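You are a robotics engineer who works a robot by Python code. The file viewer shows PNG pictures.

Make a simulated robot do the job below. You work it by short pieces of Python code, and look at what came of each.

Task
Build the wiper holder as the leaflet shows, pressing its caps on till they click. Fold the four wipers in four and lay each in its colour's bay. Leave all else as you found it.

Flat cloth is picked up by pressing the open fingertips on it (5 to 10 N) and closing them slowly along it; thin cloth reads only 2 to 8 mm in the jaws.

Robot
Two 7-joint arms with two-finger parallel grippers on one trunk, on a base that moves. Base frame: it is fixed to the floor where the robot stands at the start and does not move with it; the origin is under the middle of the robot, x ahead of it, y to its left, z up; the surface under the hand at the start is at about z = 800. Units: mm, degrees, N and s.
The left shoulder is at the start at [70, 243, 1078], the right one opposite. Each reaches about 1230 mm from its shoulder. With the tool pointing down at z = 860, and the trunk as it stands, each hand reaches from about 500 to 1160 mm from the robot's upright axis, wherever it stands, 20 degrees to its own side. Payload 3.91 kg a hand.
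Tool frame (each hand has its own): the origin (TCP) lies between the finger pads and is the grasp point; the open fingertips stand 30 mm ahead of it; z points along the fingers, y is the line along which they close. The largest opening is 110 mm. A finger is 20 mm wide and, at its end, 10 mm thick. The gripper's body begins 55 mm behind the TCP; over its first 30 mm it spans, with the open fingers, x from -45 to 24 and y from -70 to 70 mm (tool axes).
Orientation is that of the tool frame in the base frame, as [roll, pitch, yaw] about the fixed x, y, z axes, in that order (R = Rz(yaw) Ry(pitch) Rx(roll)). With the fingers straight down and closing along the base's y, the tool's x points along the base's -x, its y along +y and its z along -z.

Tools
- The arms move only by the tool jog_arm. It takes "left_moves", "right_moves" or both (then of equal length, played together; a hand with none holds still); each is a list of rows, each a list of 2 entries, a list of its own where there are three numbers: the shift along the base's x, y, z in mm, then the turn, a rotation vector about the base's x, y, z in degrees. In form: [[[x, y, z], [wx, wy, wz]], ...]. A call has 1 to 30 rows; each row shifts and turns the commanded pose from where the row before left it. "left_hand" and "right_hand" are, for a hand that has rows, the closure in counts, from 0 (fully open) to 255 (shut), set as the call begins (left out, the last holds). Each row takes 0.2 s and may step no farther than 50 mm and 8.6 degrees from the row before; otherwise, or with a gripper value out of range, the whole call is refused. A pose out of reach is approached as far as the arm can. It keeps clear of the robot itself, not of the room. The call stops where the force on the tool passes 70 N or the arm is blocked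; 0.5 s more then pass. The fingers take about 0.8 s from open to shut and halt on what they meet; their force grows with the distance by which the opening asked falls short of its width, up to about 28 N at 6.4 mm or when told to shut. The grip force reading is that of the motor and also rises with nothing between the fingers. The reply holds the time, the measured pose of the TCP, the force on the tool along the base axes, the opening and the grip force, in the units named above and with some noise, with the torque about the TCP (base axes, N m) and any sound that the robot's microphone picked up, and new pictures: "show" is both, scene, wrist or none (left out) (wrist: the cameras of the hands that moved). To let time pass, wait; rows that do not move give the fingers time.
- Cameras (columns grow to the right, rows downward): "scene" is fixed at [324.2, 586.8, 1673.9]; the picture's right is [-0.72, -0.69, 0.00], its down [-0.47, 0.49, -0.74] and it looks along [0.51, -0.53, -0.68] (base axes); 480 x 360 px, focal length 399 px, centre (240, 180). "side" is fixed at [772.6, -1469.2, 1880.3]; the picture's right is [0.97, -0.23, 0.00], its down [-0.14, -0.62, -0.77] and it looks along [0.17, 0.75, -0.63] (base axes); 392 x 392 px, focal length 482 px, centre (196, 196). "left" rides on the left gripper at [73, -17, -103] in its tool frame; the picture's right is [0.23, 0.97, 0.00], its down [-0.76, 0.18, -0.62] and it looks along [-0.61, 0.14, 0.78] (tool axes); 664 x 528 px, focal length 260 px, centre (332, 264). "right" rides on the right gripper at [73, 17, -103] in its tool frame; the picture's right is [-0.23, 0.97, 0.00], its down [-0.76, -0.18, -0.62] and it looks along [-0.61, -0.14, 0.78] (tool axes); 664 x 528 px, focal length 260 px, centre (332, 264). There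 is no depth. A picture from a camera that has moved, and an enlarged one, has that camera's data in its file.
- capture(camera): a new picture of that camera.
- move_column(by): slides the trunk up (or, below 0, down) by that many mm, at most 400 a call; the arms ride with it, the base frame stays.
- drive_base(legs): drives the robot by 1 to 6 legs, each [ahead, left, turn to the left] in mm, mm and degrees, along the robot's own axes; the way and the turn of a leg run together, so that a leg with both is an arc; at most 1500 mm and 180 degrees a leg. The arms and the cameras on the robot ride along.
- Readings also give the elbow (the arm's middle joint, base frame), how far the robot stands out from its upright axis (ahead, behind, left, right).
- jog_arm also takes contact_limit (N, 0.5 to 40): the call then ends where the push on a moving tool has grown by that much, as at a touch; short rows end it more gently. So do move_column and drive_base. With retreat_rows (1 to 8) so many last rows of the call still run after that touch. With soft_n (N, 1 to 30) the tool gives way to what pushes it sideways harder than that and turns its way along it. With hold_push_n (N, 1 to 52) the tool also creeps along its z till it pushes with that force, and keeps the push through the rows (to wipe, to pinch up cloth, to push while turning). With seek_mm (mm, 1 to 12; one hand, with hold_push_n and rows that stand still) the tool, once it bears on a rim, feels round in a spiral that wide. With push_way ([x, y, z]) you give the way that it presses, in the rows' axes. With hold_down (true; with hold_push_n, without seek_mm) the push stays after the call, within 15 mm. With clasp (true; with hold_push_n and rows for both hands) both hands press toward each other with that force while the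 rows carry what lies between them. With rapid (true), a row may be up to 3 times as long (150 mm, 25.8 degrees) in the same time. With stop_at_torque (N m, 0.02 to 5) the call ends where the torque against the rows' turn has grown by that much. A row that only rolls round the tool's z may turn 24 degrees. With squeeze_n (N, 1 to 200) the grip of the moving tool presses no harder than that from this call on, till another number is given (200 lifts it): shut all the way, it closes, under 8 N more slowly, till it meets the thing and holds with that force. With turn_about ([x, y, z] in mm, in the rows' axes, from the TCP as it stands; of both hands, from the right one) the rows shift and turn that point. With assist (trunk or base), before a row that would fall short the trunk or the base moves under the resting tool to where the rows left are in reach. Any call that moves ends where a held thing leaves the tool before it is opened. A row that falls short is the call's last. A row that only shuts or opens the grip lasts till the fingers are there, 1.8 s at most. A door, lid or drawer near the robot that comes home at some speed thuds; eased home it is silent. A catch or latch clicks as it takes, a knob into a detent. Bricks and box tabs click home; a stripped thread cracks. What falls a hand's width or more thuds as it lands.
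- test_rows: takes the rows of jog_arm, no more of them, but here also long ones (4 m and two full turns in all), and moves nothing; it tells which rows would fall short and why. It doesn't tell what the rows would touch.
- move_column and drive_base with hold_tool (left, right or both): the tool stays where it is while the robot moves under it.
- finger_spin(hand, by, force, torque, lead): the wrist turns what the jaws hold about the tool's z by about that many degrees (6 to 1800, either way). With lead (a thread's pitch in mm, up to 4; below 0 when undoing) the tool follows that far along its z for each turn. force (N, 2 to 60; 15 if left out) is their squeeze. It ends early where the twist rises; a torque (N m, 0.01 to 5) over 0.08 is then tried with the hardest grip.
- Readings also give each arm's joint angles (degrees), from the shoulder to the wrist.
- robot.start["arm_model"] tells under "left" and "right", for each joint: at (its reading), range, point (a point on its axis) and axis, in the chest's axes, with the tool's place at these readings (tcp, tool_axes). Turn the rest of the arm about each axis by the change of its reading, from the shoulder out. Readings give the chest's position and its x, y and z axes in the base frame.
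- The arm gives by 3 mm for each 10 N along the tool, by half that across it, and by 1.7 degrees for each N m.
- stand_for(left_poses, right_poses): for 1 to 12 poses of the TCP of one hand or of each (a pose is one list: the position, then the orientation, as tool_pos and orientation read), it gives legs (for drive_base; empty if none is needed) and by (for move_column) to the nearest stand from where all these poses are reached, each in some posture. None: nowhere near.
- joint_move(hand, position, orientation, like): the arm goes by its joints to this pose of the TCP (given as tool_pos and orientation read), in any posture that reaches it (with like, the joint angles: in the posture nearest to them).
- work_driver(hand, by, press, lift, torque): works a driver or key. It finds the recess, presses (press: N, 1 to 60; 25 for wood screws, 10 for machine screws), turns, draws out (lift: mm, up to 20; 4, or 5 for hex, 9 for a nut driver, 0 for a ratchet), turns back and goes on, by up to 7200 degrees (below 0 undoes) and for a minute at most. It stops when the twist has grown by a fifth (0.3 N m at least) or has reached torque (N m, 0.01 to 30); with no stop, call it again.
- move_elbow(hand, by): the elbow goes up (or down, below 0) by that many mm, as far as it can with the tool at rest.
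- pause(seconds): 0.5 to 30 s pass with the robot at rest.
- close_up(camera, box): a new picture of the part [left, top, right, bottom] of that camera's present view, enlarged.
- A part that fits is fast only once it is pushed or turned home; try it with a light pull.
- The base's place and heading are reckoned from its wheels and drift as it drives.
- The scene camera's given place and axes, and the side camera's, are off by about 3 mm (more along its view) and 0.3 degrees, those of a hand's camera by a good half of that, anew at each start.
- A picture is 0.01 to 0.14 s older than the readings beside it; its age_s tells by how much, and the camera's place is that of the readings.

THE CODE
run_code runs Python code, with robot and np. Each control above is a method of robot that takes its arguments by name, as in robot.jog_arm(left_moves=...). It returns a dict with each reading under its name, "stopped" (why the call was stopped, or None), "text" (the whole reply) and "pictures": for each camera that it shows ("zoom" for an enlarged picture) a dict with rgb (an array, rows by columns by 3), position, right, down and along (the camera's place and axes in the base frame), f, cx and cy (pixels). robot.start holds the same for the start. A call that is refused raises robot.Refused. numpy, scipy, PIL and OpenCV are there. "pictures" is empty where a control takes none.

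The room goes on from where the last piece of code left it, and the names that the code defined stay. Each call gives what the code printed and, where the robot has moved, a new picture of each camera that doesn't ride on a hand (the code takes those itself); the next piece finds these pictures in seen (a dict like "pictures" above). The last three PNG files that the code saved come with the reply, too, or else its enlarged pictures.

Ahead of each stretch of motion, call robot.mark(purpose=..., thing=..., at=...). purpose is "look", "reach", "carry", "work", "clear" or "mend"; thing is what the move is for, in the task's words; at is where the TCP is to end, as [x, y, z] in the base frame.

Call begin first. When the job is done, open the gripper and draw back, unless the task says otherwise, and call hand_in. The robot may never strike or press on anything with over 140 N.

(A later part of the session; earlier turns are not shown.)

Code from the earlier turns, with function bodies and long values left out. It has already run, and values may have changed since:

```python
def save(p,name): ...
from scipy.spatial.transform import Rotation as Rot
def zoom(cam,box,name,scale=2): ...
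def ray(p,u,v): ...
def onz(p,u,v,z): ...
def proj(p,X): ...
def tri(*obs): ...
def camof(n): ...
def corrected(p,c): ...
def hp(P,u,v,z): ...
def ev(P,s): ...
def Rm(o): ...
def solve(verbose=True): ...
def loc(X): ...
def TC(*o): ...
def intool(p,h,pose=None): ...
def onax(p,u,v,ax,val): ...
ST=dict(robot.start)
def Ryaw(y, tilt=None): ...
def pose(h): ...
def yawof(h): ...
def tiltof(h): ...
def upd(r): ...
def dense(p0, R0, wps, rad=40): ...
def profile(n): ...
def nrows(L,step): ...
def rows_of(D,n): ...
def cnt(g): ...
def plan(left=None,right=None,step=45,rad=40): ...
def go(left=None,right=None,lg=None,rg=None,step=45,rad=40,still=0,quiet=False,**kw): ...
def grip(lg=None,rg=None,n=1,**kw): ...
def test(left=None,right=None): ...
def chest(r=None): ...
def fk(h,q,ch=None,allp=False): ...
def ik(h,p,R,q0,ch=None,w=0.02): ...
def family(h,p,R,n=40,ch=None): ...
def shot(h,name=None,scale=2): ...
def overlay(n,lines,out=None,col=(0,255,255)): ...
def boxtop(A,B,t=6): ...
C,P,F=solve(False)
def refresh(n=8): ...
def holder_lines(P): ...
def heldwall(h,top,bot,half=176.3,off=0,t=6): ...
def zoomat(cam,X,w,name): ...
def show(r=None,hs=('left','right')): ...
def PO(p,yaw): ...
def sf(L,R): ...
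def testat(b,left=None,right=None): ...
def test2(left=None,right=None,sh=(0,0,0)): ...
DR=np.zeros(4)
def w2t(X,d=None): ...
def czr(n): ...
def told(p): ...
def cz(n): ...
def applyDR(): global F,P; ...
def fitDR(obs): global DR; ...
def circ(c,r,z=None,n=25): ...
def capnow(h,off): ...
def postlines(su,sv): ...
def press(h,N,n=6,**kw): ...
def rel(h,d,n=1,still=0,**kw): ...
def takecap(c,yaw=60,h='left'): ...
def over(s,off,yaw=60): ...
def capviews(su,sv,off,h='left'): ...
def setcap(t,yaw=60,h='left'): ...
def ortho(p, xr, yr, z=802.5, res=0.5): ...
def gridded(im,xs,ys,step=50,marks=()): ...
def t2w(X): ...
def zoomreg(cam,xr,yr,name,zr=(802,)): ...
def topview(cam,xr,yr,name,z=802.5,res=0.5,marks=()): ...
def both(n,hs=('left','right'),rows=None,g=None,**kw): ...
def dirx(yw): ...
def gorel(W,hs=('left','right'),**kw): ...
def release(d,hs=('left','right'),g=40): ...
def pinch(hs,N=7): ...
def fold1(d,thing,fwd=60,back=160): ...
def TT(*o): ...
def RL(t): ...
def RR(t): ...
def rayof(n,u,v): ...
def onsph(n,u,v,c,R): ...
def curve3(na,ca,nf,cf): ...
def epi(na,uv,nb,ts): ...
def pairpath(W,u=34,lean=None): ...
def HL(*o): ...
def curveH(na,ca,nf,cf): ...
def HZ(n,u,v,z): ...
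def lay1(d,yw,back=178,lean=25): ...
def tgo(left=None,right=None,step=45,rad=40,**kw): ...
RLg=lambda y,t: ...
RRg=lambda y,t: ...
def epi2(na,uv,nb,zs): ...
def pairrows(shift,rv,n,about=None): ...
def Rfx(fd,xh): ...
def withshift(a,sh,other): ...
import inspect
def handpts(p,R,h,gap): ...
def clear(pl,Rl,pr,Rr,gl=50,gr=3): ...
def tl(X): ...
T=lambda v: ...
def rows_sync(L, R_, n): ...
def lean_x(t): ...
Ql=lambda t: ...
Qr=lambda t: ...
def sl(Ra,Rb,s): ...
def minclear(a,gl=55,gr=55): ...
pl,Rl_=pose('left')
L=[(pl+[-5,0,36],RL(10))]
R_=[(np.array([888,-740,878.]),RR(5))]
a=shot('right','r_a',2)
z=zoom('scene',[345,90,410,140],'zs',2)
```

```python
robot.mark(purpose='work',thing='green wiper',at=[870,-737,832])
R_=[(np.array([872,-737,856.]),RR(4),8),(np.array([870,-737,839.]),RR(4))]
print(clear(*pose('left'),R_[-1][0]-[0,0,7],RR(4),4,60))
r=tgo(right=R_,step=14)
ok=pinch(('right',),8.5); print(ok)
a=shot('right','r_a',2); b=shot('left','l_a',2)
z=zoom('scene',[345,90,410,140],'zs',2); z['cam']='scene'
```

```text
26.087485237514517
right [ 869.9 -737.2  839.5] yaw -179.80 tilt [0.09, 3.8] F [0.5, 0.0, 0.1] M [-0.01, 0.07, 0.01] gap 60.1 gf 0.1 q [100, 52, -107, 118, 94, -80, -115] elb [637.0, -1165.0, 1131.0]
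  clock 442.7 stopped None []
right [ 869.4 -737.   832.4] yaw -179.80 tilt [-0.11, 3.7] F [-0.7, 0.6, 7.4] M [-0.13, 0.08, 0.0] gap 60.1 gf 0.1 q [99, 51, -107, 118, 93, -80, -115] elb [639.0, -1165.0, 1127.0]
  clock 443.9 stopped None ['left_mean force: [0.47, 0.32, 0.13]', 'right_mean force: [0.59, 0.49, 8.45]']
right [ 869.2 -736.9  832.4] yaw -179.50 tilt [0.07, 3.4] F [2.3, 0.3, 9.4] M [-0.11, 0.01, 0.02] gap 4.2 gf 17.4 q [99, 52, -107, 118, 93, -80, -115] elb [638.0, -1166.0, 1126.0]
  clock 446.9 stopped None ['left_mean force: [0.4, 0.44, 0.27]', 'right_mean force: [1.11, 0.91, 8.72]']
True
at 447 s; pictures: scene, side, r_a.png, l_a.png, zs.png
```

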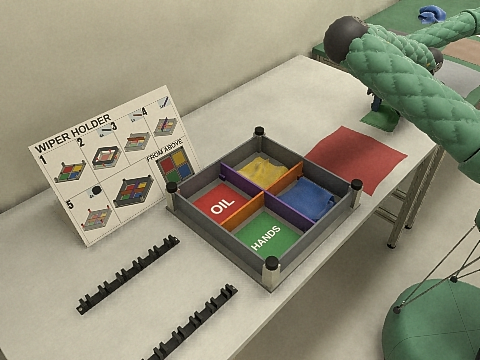

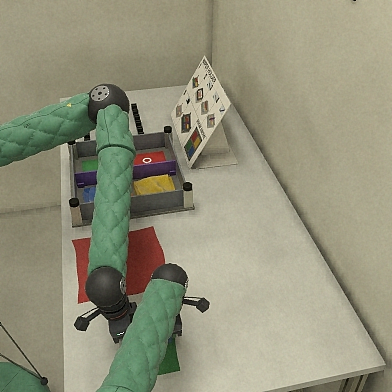

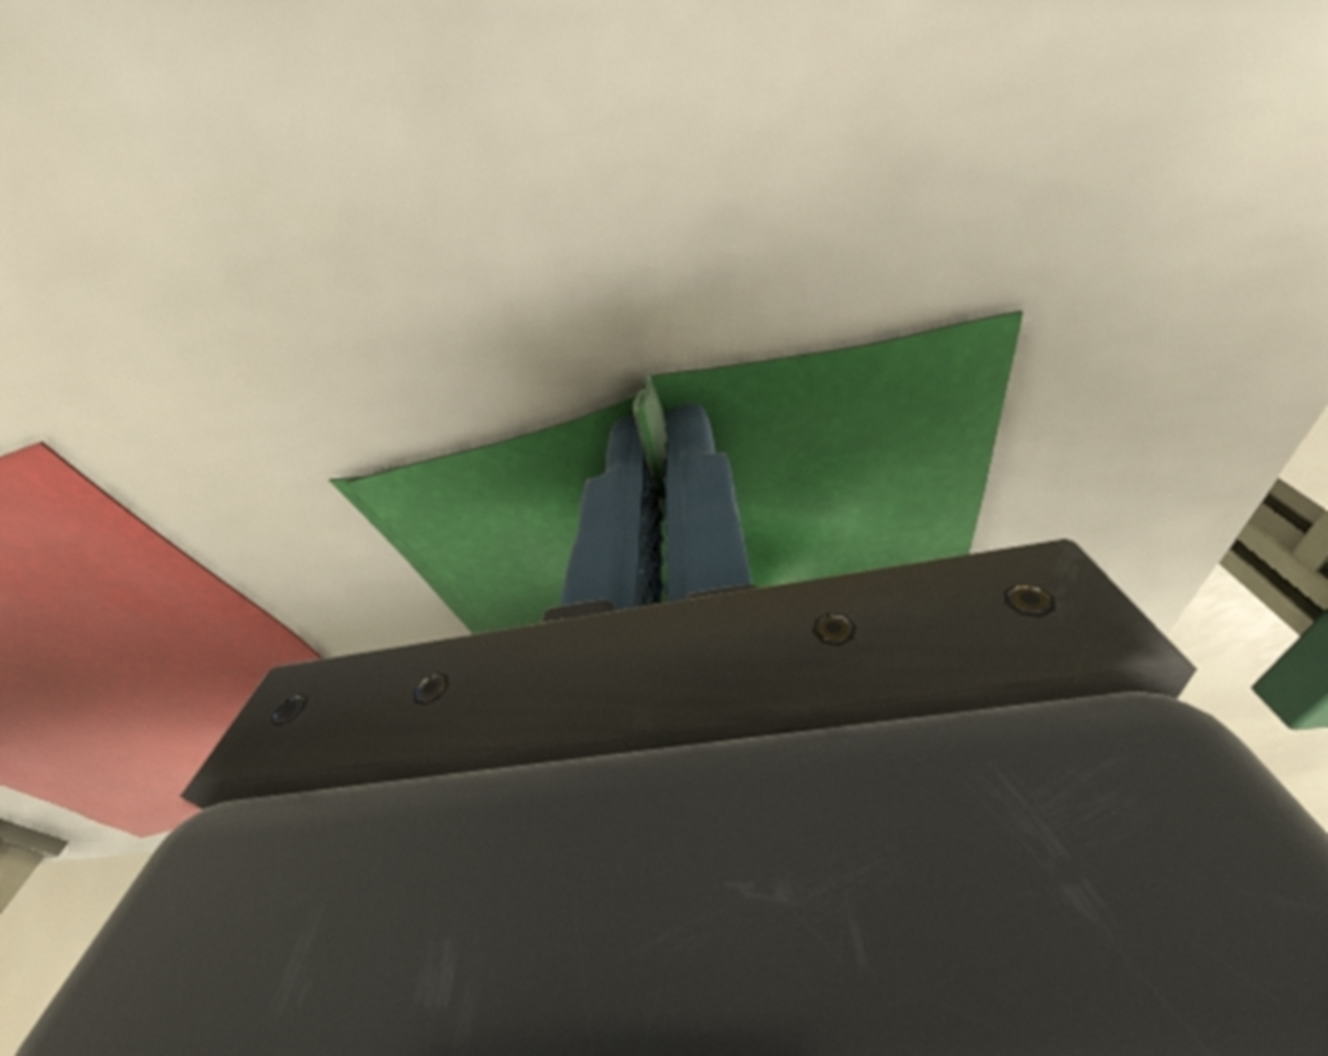

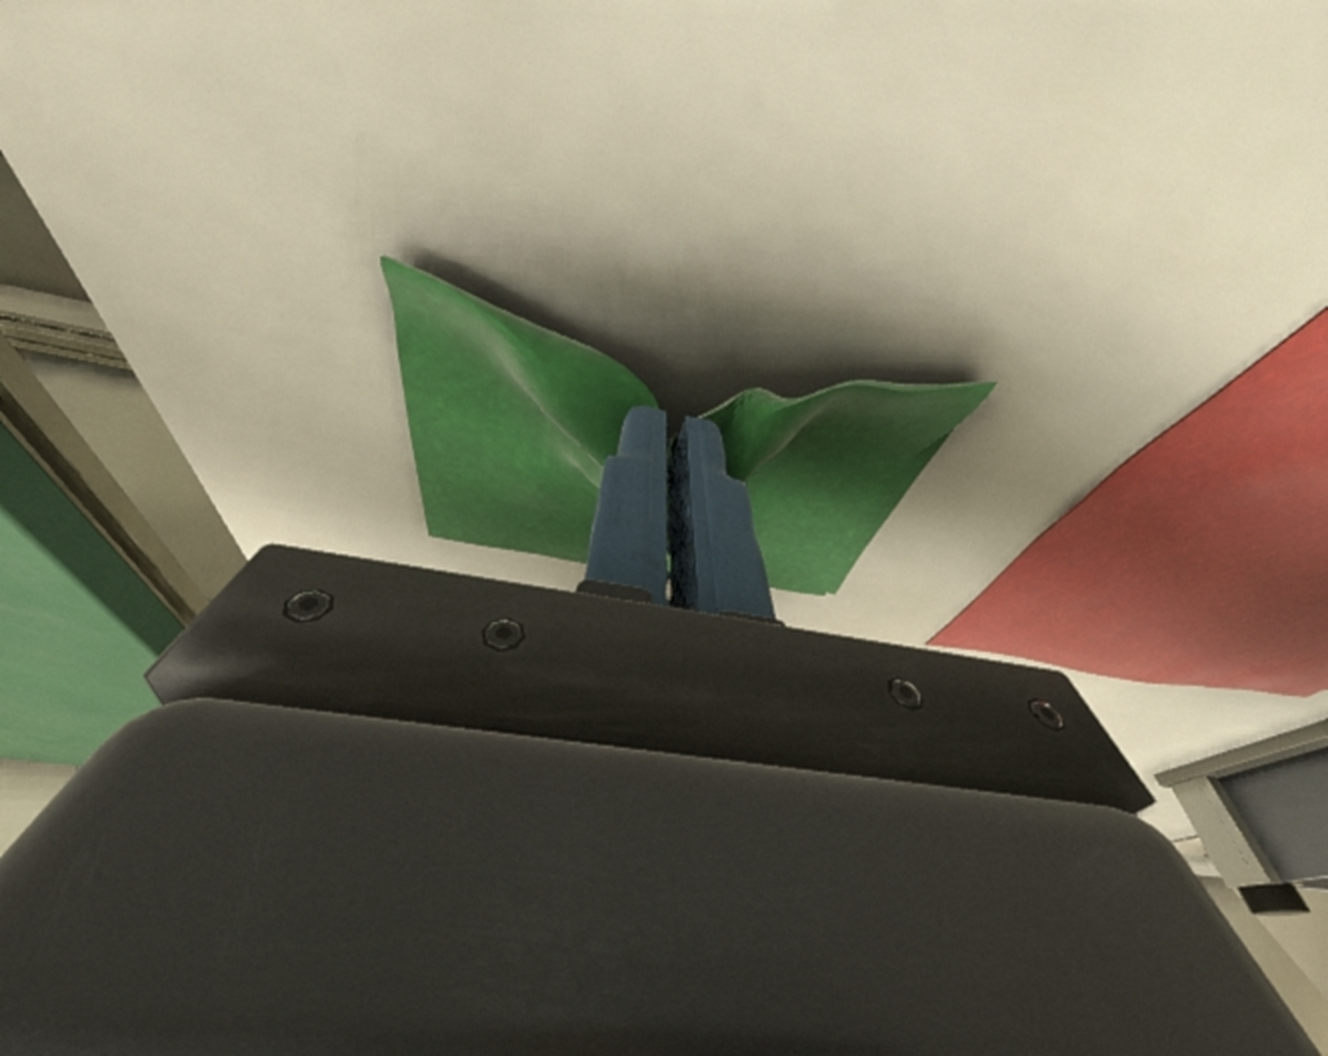

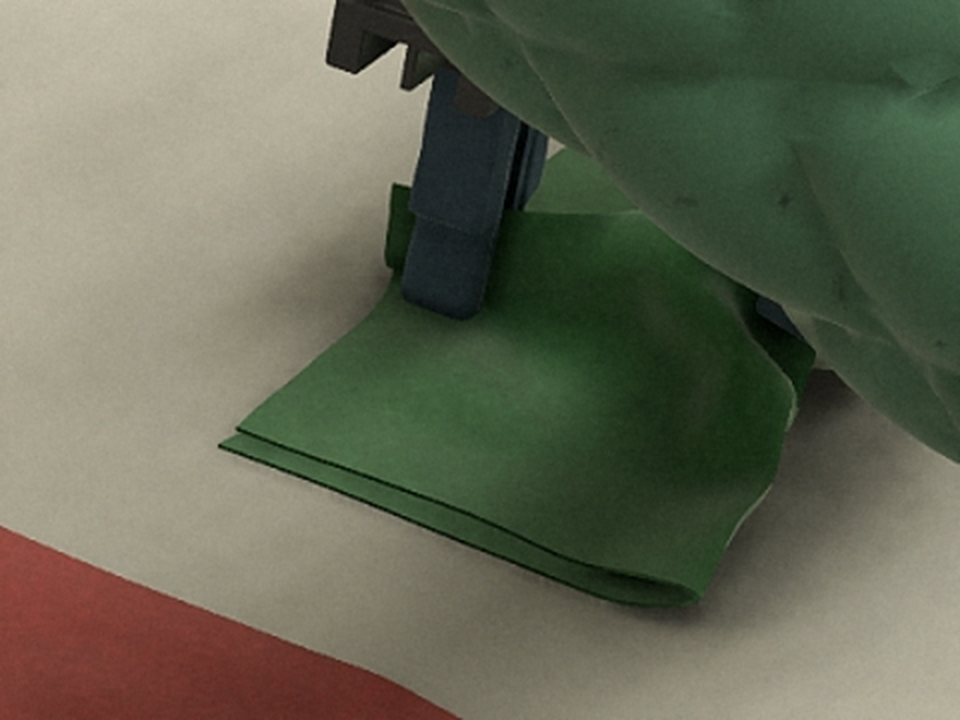

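```python
pl,Rl_=pose('left'); pr,Rr_=pose('right')
robot.mark(purpose='work',thing='green wiper',at=[876,-737,1015])
L=[(pl+[0,1,20],RL(9),8),(np.array([772,-739,960.]),RL(7),20),(np.array([772,-737,1032.]),RL(7))]
R_=[(pr+[2,0,34],RR(4),8),(np.array([875,-738,944.]),RR(4),20),(np.array([875,-737,1016.]),RR(4))]
a=plan(L,R_,25); print(minclear(a,4,4))
r=tgo(L,R_,step=25,still=2)
a=shot('right','r_a',2); b=shot('left','l_a',2)
z=zoom('side',[120,270,210,360],'zd',2); z['cam']='side'
```

```text
[24, 25, 25, 25, 26, 26, 25, 25, 25]
left [ 772.4 -737.4 1032.5] yaw 0.00 tilt [0.0, -7.18] F [0.6, 0.3, 0.0] M [-0.02, 0.06, 0.0] gap 4.1 gf 17.4 q [118, 8, -99, 109, -73, 78, -82] elb [757.0, -243.0, 1326.0]
right [ 875.2 -737.3 1012. ] yaw -179.50 tilt [0.06, 4.4] F [0.3, 0.1, -0.4] M [-0.01, 0.05, 0.0] gap 4.1 gf 16.8 q [110, 51, -100, 116, 107, -92, -117] elb [623.0, -1164.0, 1199.0]
  clock 449.4 stopped None ['left_mean force: [0.52, 0.25, 0.42]', 'right_mean force: [0.44, 0.13, -0.31]']
at 450 s; pictures: scene, side, r_a.png, l_a.png, zd.png
```

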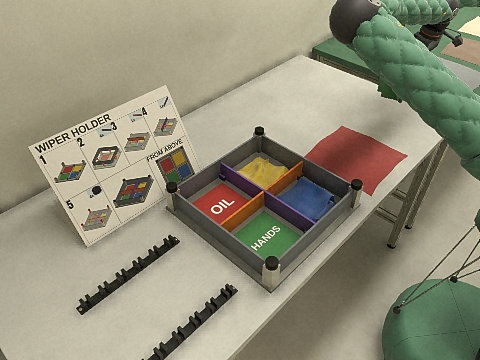

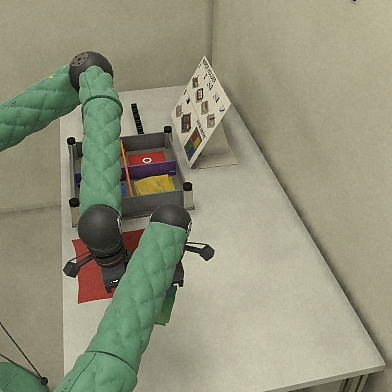

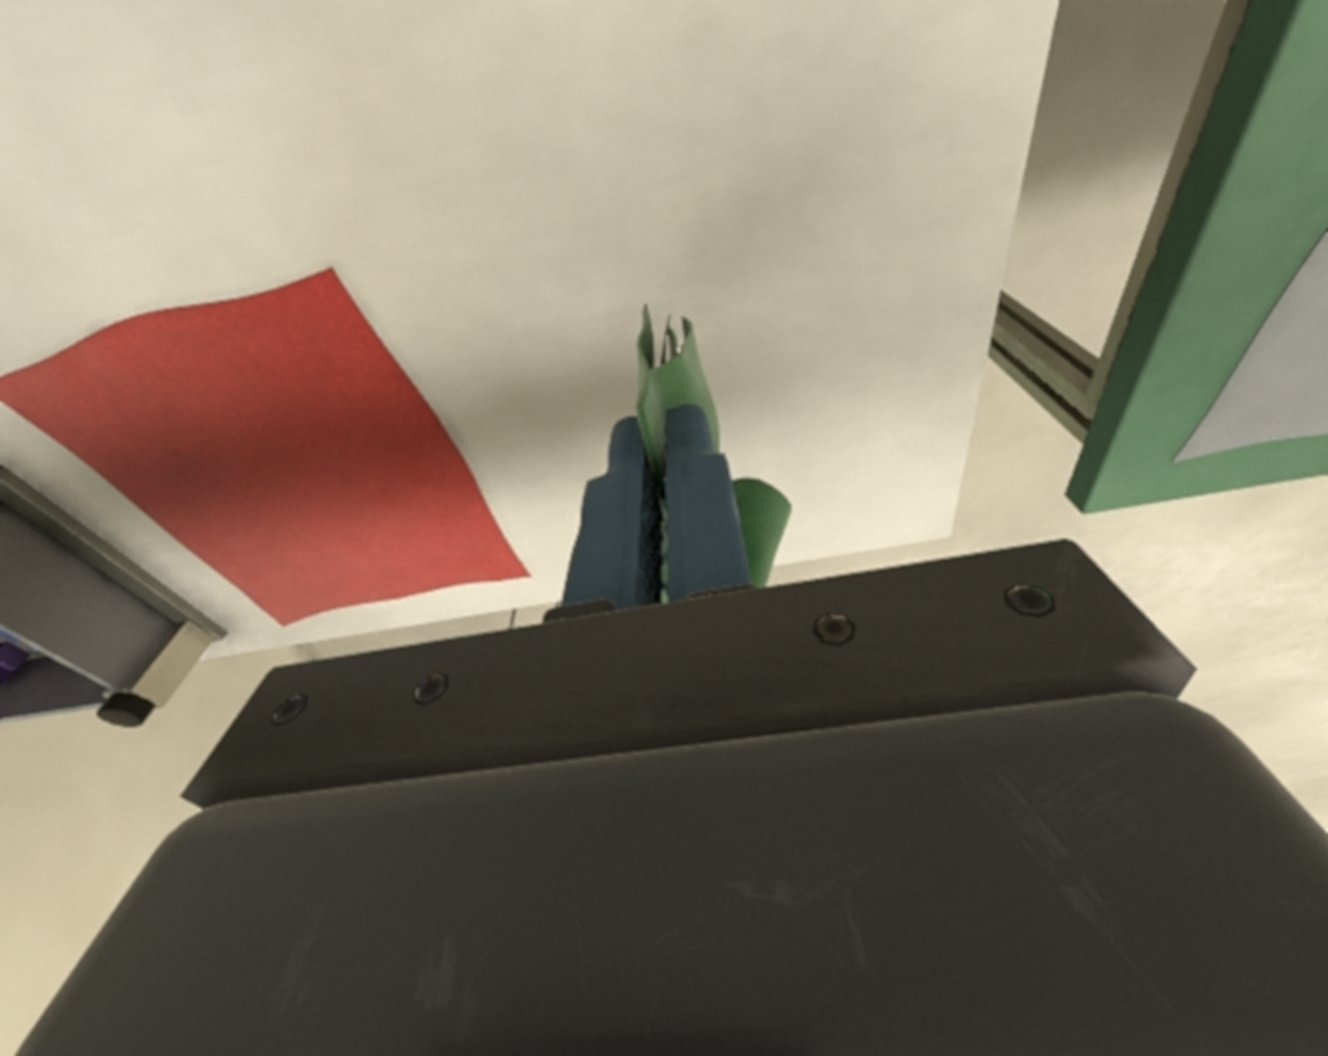

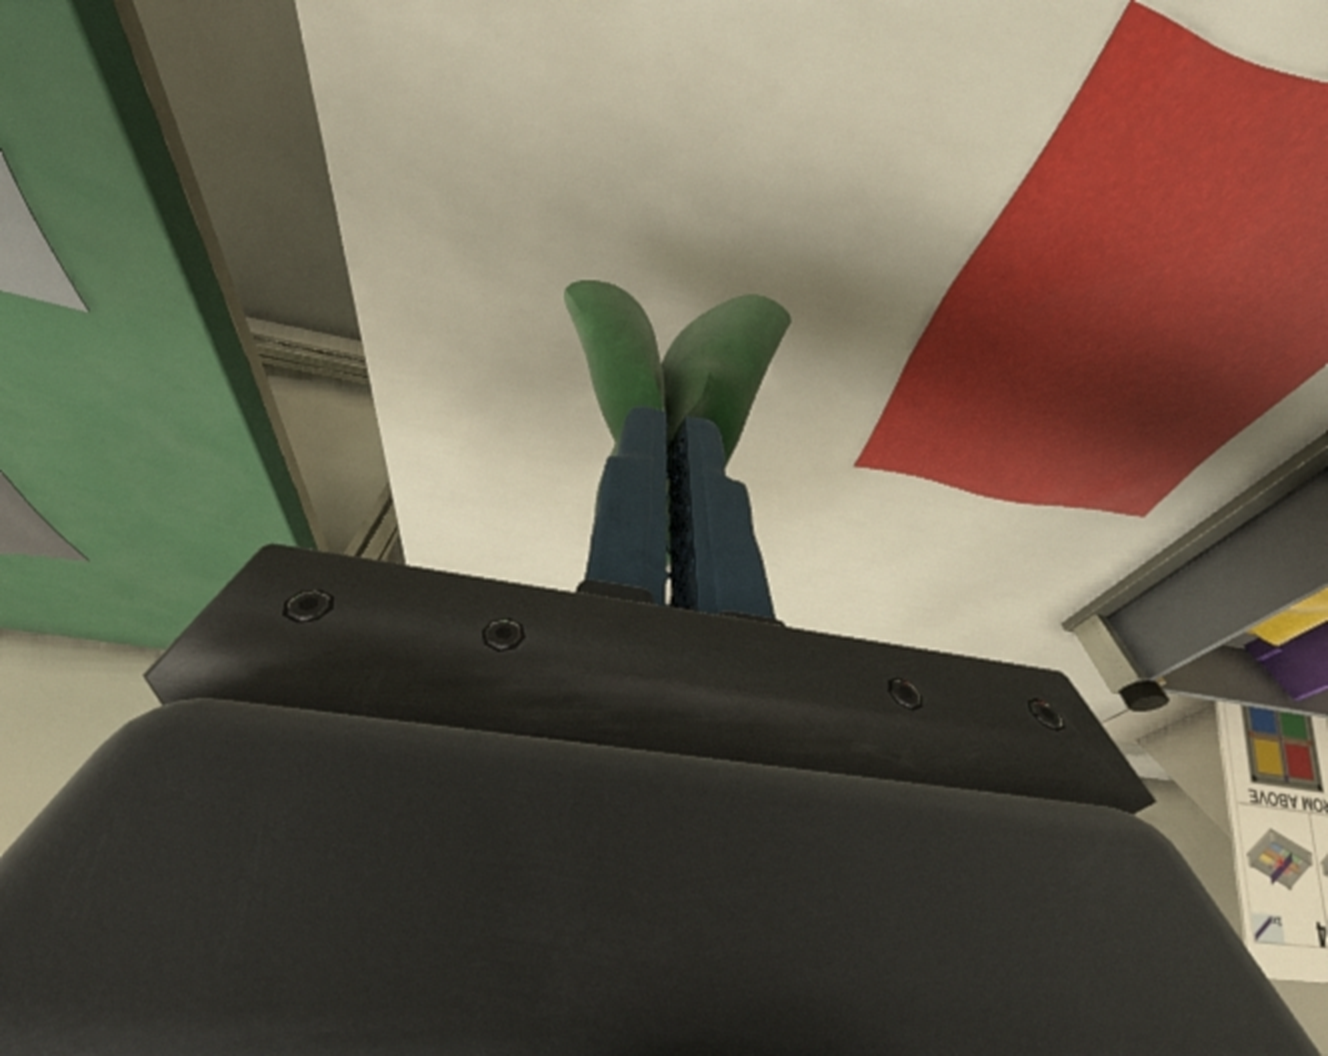

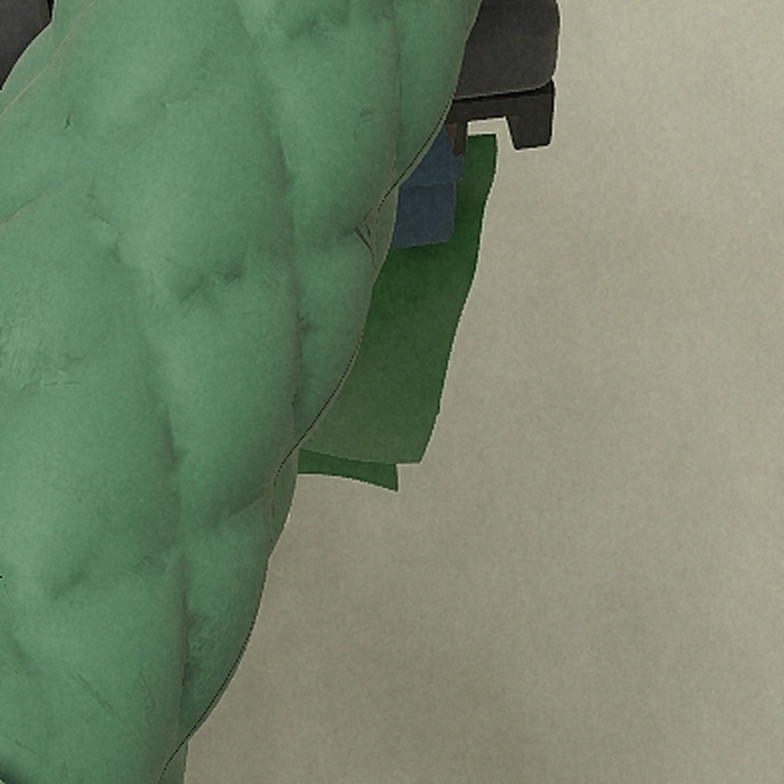

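```python
tcp=pose('right')[0]; print(tcp,pose('left')[0]-tcp)
print('wing-',TT(('l_a',567,292),('r_a',790,505)))
for uv in[(646,305),(670,316),(685,317)]:
    print(uv,TT(('r_a',*uv),('zd',420,462)),TT(('r_a',*uv),('zd',398,490)))
print('ridge end',TT(('r_a',655,368),('zd',496,135)))
for z in(870,880,890): print('wing+',(onz(cz('l_a'),789,318,z)-tcp).round())
print(ST['stands out'],ST['robot x, y, heading'],ST['trunk travel left (down, up)'])
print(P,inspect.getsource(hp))
for n,u,v in[('a',332,267),('b',530,575),('c',284,626)]: print(onz(cz('r_a'),u,v,802).round(1))
for n,u,v in[('a',1134,2),('b',855,466),('c',1145,516)]: print(onz(cz('l_a'),u,v,802).round(1))
```

```text
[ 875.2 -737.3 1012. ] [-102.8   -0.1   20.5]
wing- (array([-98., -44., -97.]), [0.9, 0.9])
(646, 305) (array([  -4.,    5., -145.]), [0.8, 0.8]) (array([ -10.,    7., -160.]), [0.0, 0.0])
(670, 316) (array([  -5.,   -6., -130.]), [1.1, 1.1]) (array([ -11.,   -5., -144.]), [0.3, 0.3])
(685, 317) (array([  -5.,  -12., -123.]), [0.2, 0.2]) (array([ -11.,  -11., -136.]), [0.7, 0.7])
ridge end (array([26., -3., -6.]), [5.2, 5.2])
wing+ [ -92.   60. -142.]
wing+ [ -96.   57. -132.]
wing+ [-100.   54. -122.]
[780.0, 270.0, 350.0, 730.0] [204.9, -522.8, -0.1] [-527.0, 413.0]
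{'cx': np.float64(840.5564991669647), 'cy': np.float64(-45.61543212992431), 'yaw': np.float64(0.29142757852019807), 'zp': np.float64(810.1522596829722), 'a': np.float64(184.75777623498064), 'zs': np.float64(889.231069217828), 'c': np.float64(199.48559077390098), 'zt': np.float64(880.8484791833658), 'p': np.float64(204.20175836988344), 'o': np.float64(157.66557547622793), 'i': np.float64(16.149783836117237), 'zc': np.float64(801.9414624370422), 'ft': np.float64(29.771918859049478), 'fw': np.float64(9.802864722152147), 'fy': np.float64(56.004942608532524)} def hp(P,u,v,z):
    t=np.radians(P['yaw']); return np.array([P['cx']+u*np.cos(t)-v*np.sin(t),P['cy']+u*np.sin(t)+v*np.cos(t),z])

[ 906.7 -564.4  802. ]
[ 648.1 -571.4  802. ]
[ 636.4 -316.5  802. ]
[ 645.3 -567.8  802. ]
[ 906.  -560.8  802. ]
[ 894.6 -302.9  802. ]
at 450 s; pictures: none, as the robot has not moved
```

```python
def seq(sh):
    pl,pr=pose('left')[0]+sh,pose('right')[0]+sh
    Lw=[];Rw=[]
    def add(l,Rl,r,Rr): Lw.append((l,Rl)); Rw.append((r,Rr))
    for u in (-150,):
        for v,z in[(-200,1030),(0,975),(140,851),(140,950)]:
            p=hp(P,u,v,z); add(p,RL(7),p+[103,0,0],RR(4))
    add([770,-250,980],Ryaw(50),[850,-440,980],Ryaw(130))
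    add([770,-350,832],Ryaw(92),[777,-529,832],Ryaw(92))
    add([950,-350,968],Ryaw(92),[957,-529,968],Ryaw(92))
    add([765,-350,843],lean_x(18)*Ryaw(92),[772,-529,843],lean_x(18)*Ryaw(92))
    add([770,-400,900],Ryaw(40),[890,-510,900],Ryaw(140))
    add([775,-440,832],RL(7),[875,-440,832],RR(4))
    add([775,-440,1030],RL(7),[875,-440,1030],RR(4))
    for v,z in[(-200,1030),(0,975),(140,851),(140,950)]:
        p=hp(P,35,v,z); add(p,RL(7),p+[103,0,0],RR(4))
    return Lw,Rw
def test3(Lw,Rw,sh):
    a={}
    for h,w in(('left',Lw),('right',Rw)):
        p,R=pose(h); rows=[]
        for x in w:
            p2=np.array(x[0],float)-sh; R2=x[1]
            rows.append([(p2-p).tolist(),np.degrees((R2*R.inv()).as_rotvec()).tolist()]); p,R=p2,R2
        a[h+'_moves']=rows
    try: return robot.test_rows(**a)['text']
    except Exception as e: return str(e)
for sh in([0,300,0],[0,400,0],[-60,350,0],[-60,450,0],[-120,400,0],[-120,500,0]):
    sh=np.array(sh,float); Lw,Rw=seq(sh); print(sh,test3(Lw,Rw,sh)[:900]); print()
```

```text
[  0. 300.   0.] every row is in reach

[  0. 400.   0.] every row is in reach

[-60. 350.   0.] every row is in reach

[-60. 450.   0.] every row is in reach

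[-120.  400.    0.] every row is in reach

[-120.  500.    0.] left hand would fall short: row 11, 12 (row 11: the arm would meet the other arm; short by 128.0 mm and 0.0 degrees; another posture of the arm reaches the last pose; with assist the robot looks for a place from which the rows are in reach)
right hand would fall short: row 11 (row 11: the arm would meet the other arm; short by 125.0 mm and 0.0 degrees; the last pose is in reach with the trunk moved by 50.0 mm; with assist the robot looks for a place from which the rows are in reach)
at 450 s; pictures: scene, side
```

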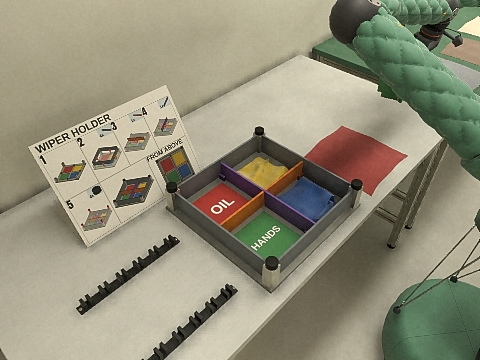

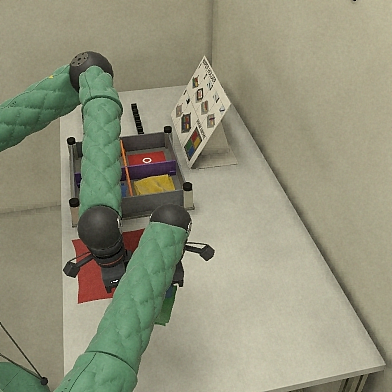

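```python
robot.mark(purpose='carry',thing='green wiper',at=[690,95,851])
r=upd(robot.drive_base(legs=[[-40,360,0]])); show(r); print(r['robot x, y, heading'])
a=shot('right','r_a',2); b=shot('left','l_a',2)
```

```text
left [ 732.1 -383.3 1032.8] yaw 0.10 tilt [-0.29, -6.88] F [0.3, 0.3, 0.4] M [-0.02, 0.01, 0.0] gap 4.1 gf 17.6 q [117, 8, -99, 109, -73, 78, -82] elb [717.0, 111.0, 1325.0]
right [ 835.1 -383.8 1013.1] yaw -179.50 tilt [-0.04, 4.3] F [0.5, 0.2, -0.3] M [-0.02, 0.09, 0.01] gap 4.1 gf 17.0 q [110, 51, -100, 116, 107, -92, -117] elb [583.0, -812.0, 1200.0]
  clock 452.6 stopped None []
[165.4, -169.7, 0.0]
at 454 s; pictures: scene, side, r_a.png, l_a.png
```

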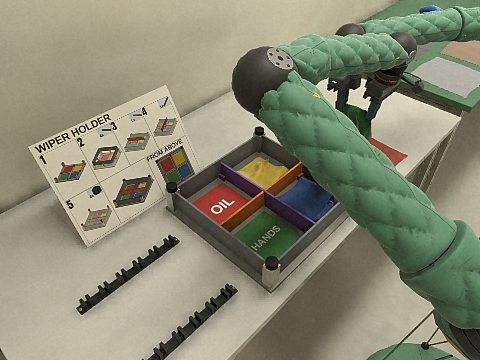

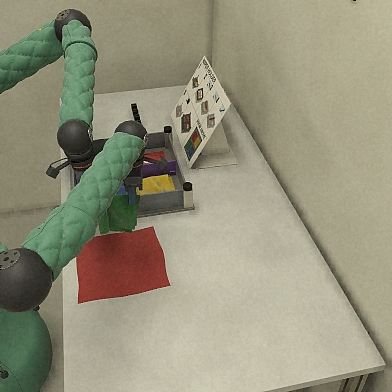

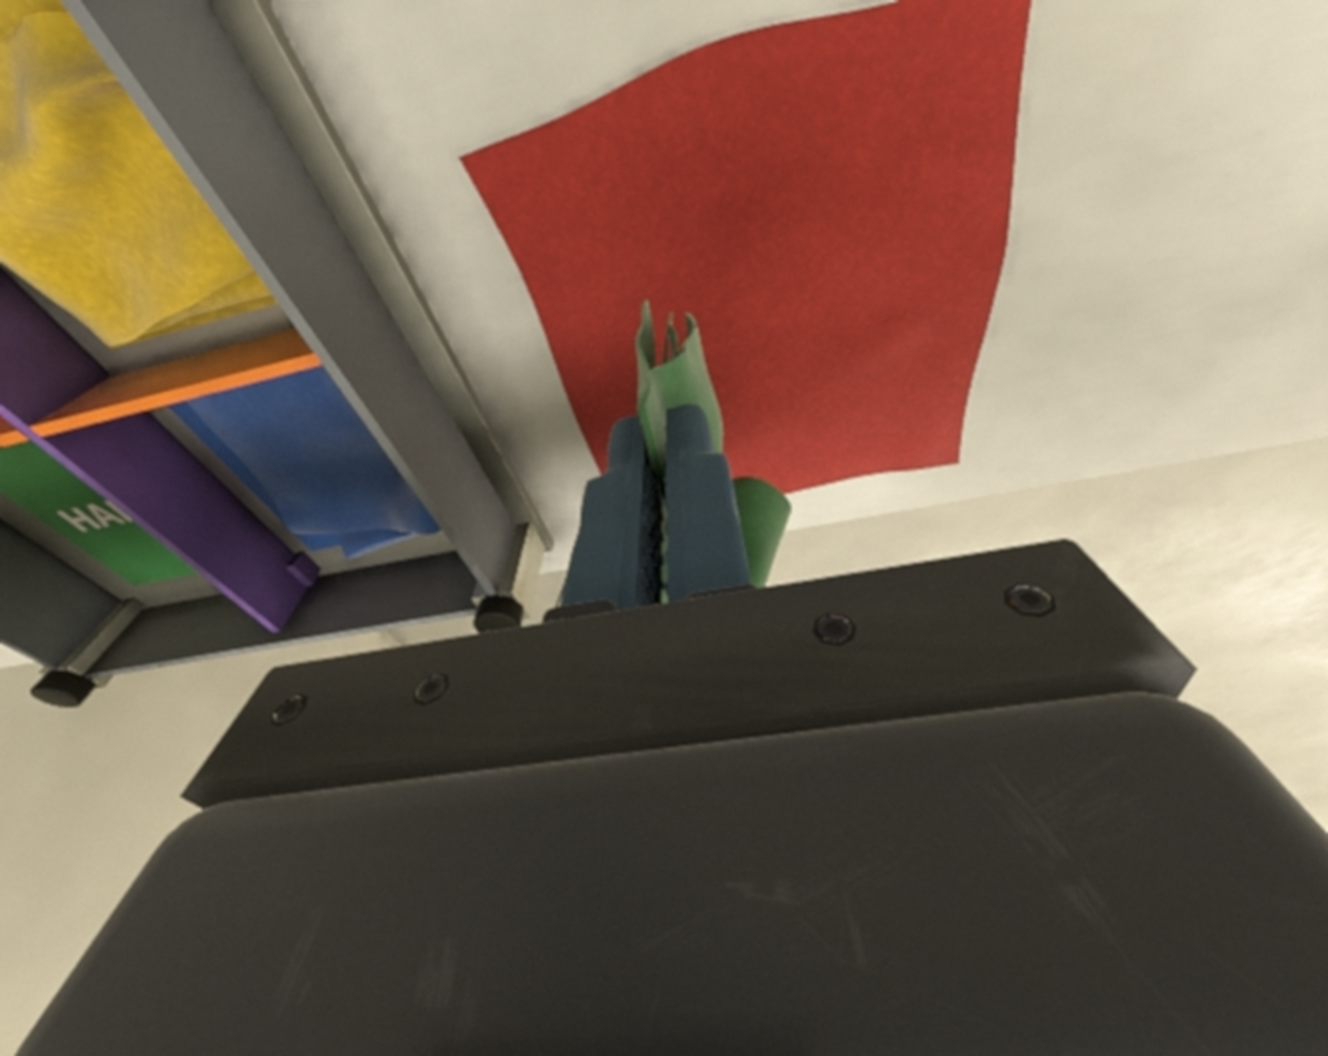

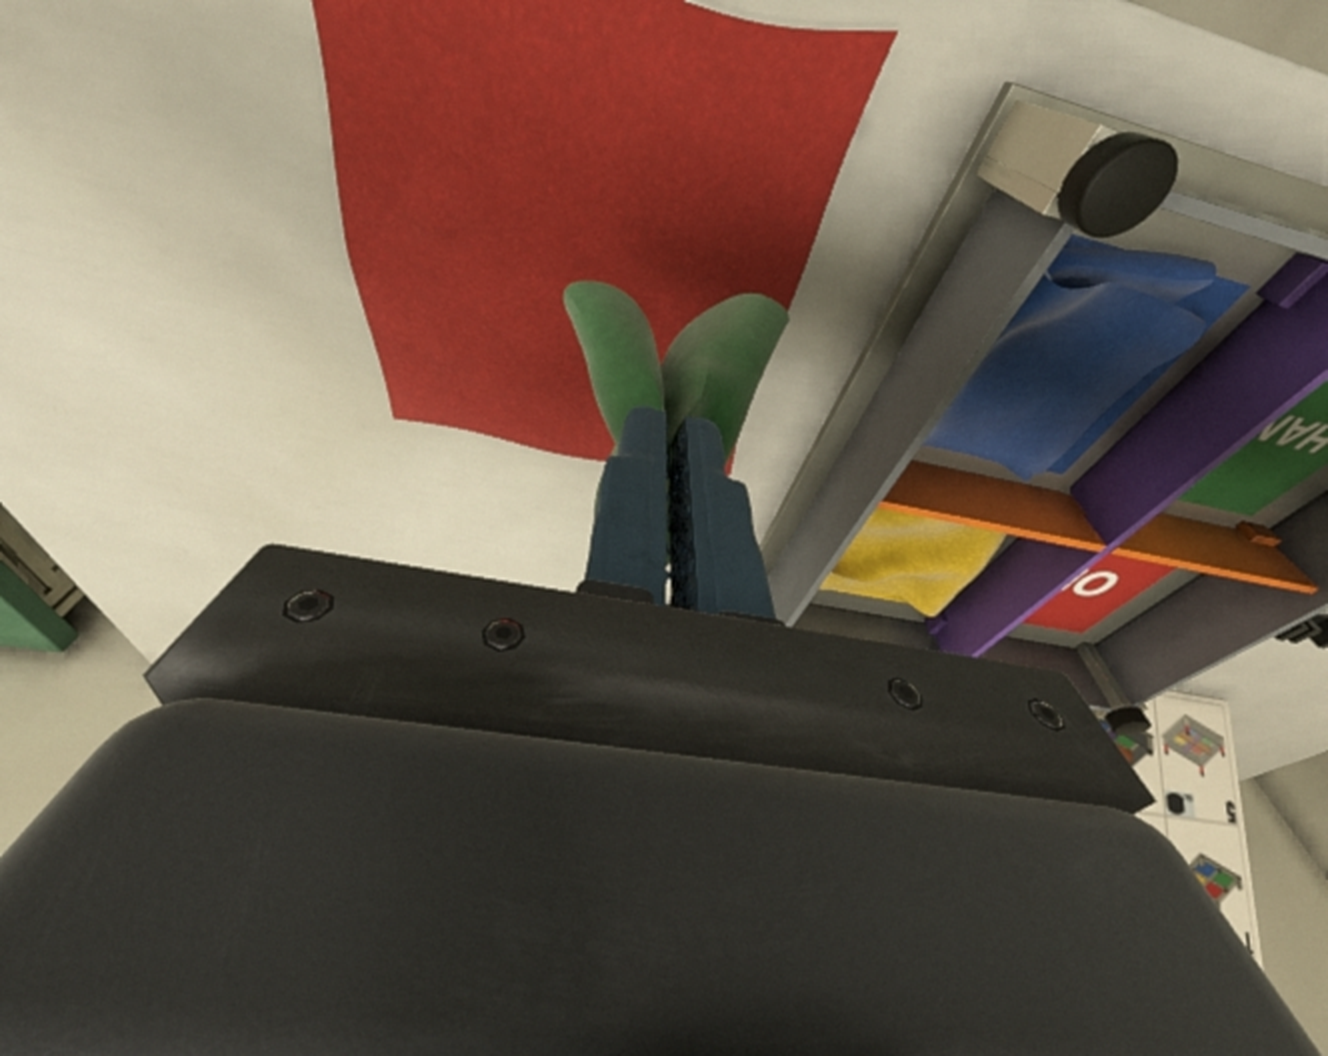

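```python
obs=[('r_a',460,157,802,(894.6,-302.9)),('r_a',958,462,802,(646.7,-569.6)),('l_a',897,32,802,(636.4,-316.5)),('l_a',394,417,802,(906.4,-562.6)),
('l_a',1126,184,896,hp(P,-184.76,-184.76,0)[:2]),('l_a',1108,549,869,hp(P,0,0,0)[:2]),('r_a',30,433,869,hp(P,0,0,0)[:2])]
for n,u,v,z,o in obs: print(n,onz(cz(n),u,v,z)[:2].round(1),(onz(cz(n),u,v,z)[:2]-np.array(o)).round(1))
print(TC(('l_a',1108,549),('r_a',30,433)))
print(DR)
z=zoom('scene',[320,60,410,160],'zs',2); z['cam']='scene'
z=zoom('side',[85,175,165,255],'zd',2); z['cam']='side'
```

```text
r_a [ 896.6 -304.4] [ 2.  -1.5]
r_a [ 648.1 -569.7] [ 1.4 -0.1]
l_a [ 634.8 -309.7] [-1.6  6.8]
l_a [ 906.  -559.2] [-0.4  3.4]
l_a [ 655.9 -233.9] [-0.9 -2.6]
l_a [841.4 -45.1] [0.9 0.5]
r_a [841.3 -48.9] [ 0.7 -3.3]
(array([840.9, -46.6, 868.7]), [1.1, 1.1])
[5.  3.  0.4 0.2]
at 454 s; pictures: zs.png, zd.png
```

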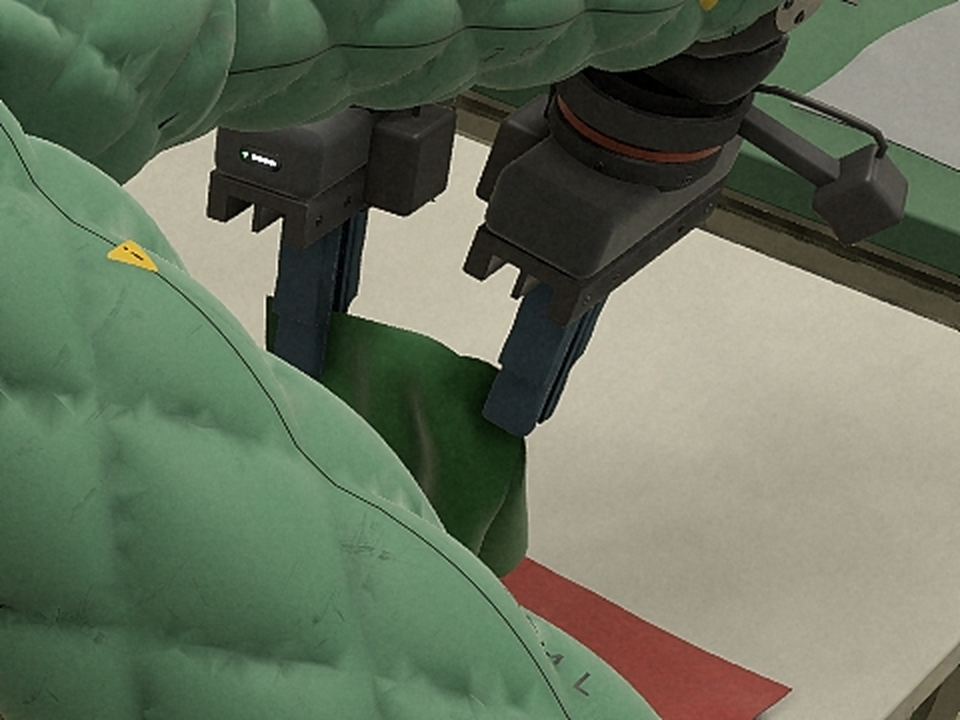

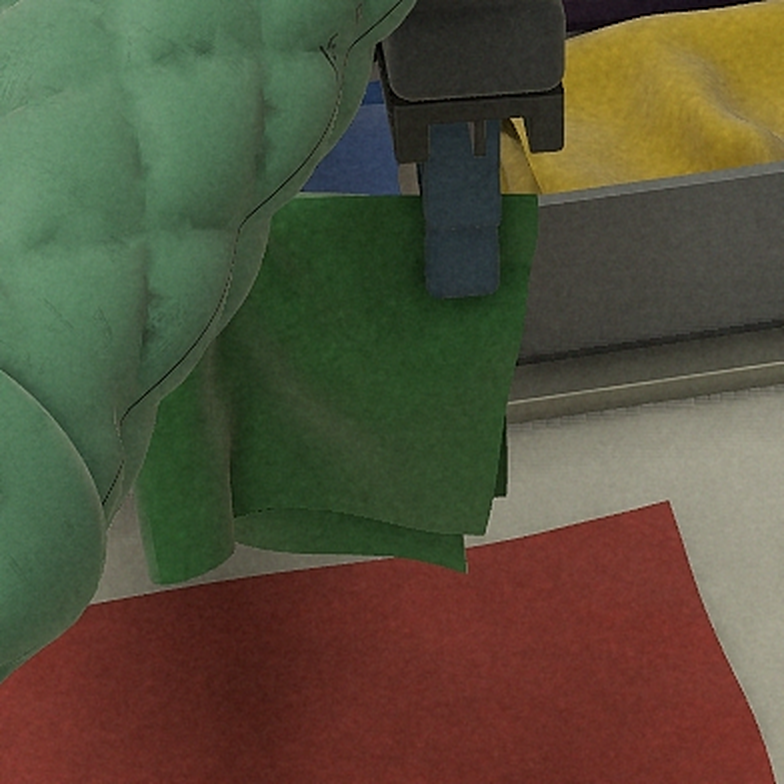

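```python
tcp=pose('right')[0]
def ony(n,u,v,y):
    o,d=rayof(n,u,v); return o+d*(y-o[1])/d[1]
for nm,u,v,dy in[('outer-',485,533,-13),('inner-',467,572,-6),('+',507,495,7),('ridge end',538,196,-2),('ridge',300,197,0),('wing-',155,583,-42),('tip',462,296,-12)]:
    print(nm,(ony('zd',u,v,tcp[1]+dy)-tcp).round())
for nm,u,v,dy in[('ridge end',268,295,0),('ridge',340,312,0),('ridge',460,355,0),('ridge L',500,370,0),('wing+',527,550,50)]:
    print(nm,(ony('zs',u,v,tcp[1]+dy)-tcp).round())
print(TT(('l_a',789,318),('zs',527,550)),TT(('l_a',750,295),('zs',505,577)))
print(pose('left')[0]-tcp)
```

```text
outer- [  -6.  -13. -125.]
inner- [ -12.   -6. -147.]
+ [   3.    7. -129.]
ridge end [21. -2. -6.]
ridge [-47.   0.   4.]
wing- [-104.  -42.  -99.]
tip [ -4. -12. -31.]
ridge end [20. -0. -5.]
ridge [-15.  -0.   2.]
ridge [-72.  -0.   6.]
ridge L [-90.  -0.   8.]
wing+ [-141.   50.  -30.]
(array([-131.,   28.,  -45.]), [1.4, 1.4]) (array([-124.,   20.,  -69.]), [0.9, 0.9])
[-103.     0.5   19.7]
at 454 s; pictures: none, as the robot has not moved
```

```python
def pp(v,z,ln=0,dz=8,uL=-152,sp=104,tl=7,tr=4):
    rot=Rot.from_rotvec([-np.radians(ln),0,0]); p=hp(P,uL,v,z)
    return (p+[0,0,dz],rot*RL(tl)),(p+[sp,0.5,0],rot*RR(tr))
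W=[pp(-270,1036,0,8),pp(-190,1040,0,6),pp(-110,1015,6,4)]
L=[w[0]+(30,) for w in W]; R_=[w[1]+(30,) for w in W]
a=plan(L,R_,25); print(minclear(a,4,4))
r=tgo(L,R_,step=25,still=1)
a=shot('right','r_a',2); b=shot('left','l_a',2)
```

```text
[25, 25, 26, 26, 26, 26, 26, 26, 25, 25, 25, 25]
left [ 689.  -156.7 1018.6] yaw 1.10 tilt [-5.76, -6.86] F [0.8, 0.4, 0.7] M [-0.01, 0.04, 0.0] gap 4.1 gf 17.1 q [118, 35, -101, 133, -78, 74, -84] elb [647.0, 356.0, 1289.0]
right [ 793.1 -157.  1014.6] yaw -179.90 tilt [-5.7, 3.87] F [-0.1, 0.4, -0.4] M [-0.04, 0.03, 0.0] gap 4.1 gf 16.5 q [110, 28, -99, 113, 110, -90, -97] elb [703.0, -629.1, 1251.0]
  clock 457.3 stopped None []
at 458 s; pictures: scene, side, r_a.png, l_a.png
```

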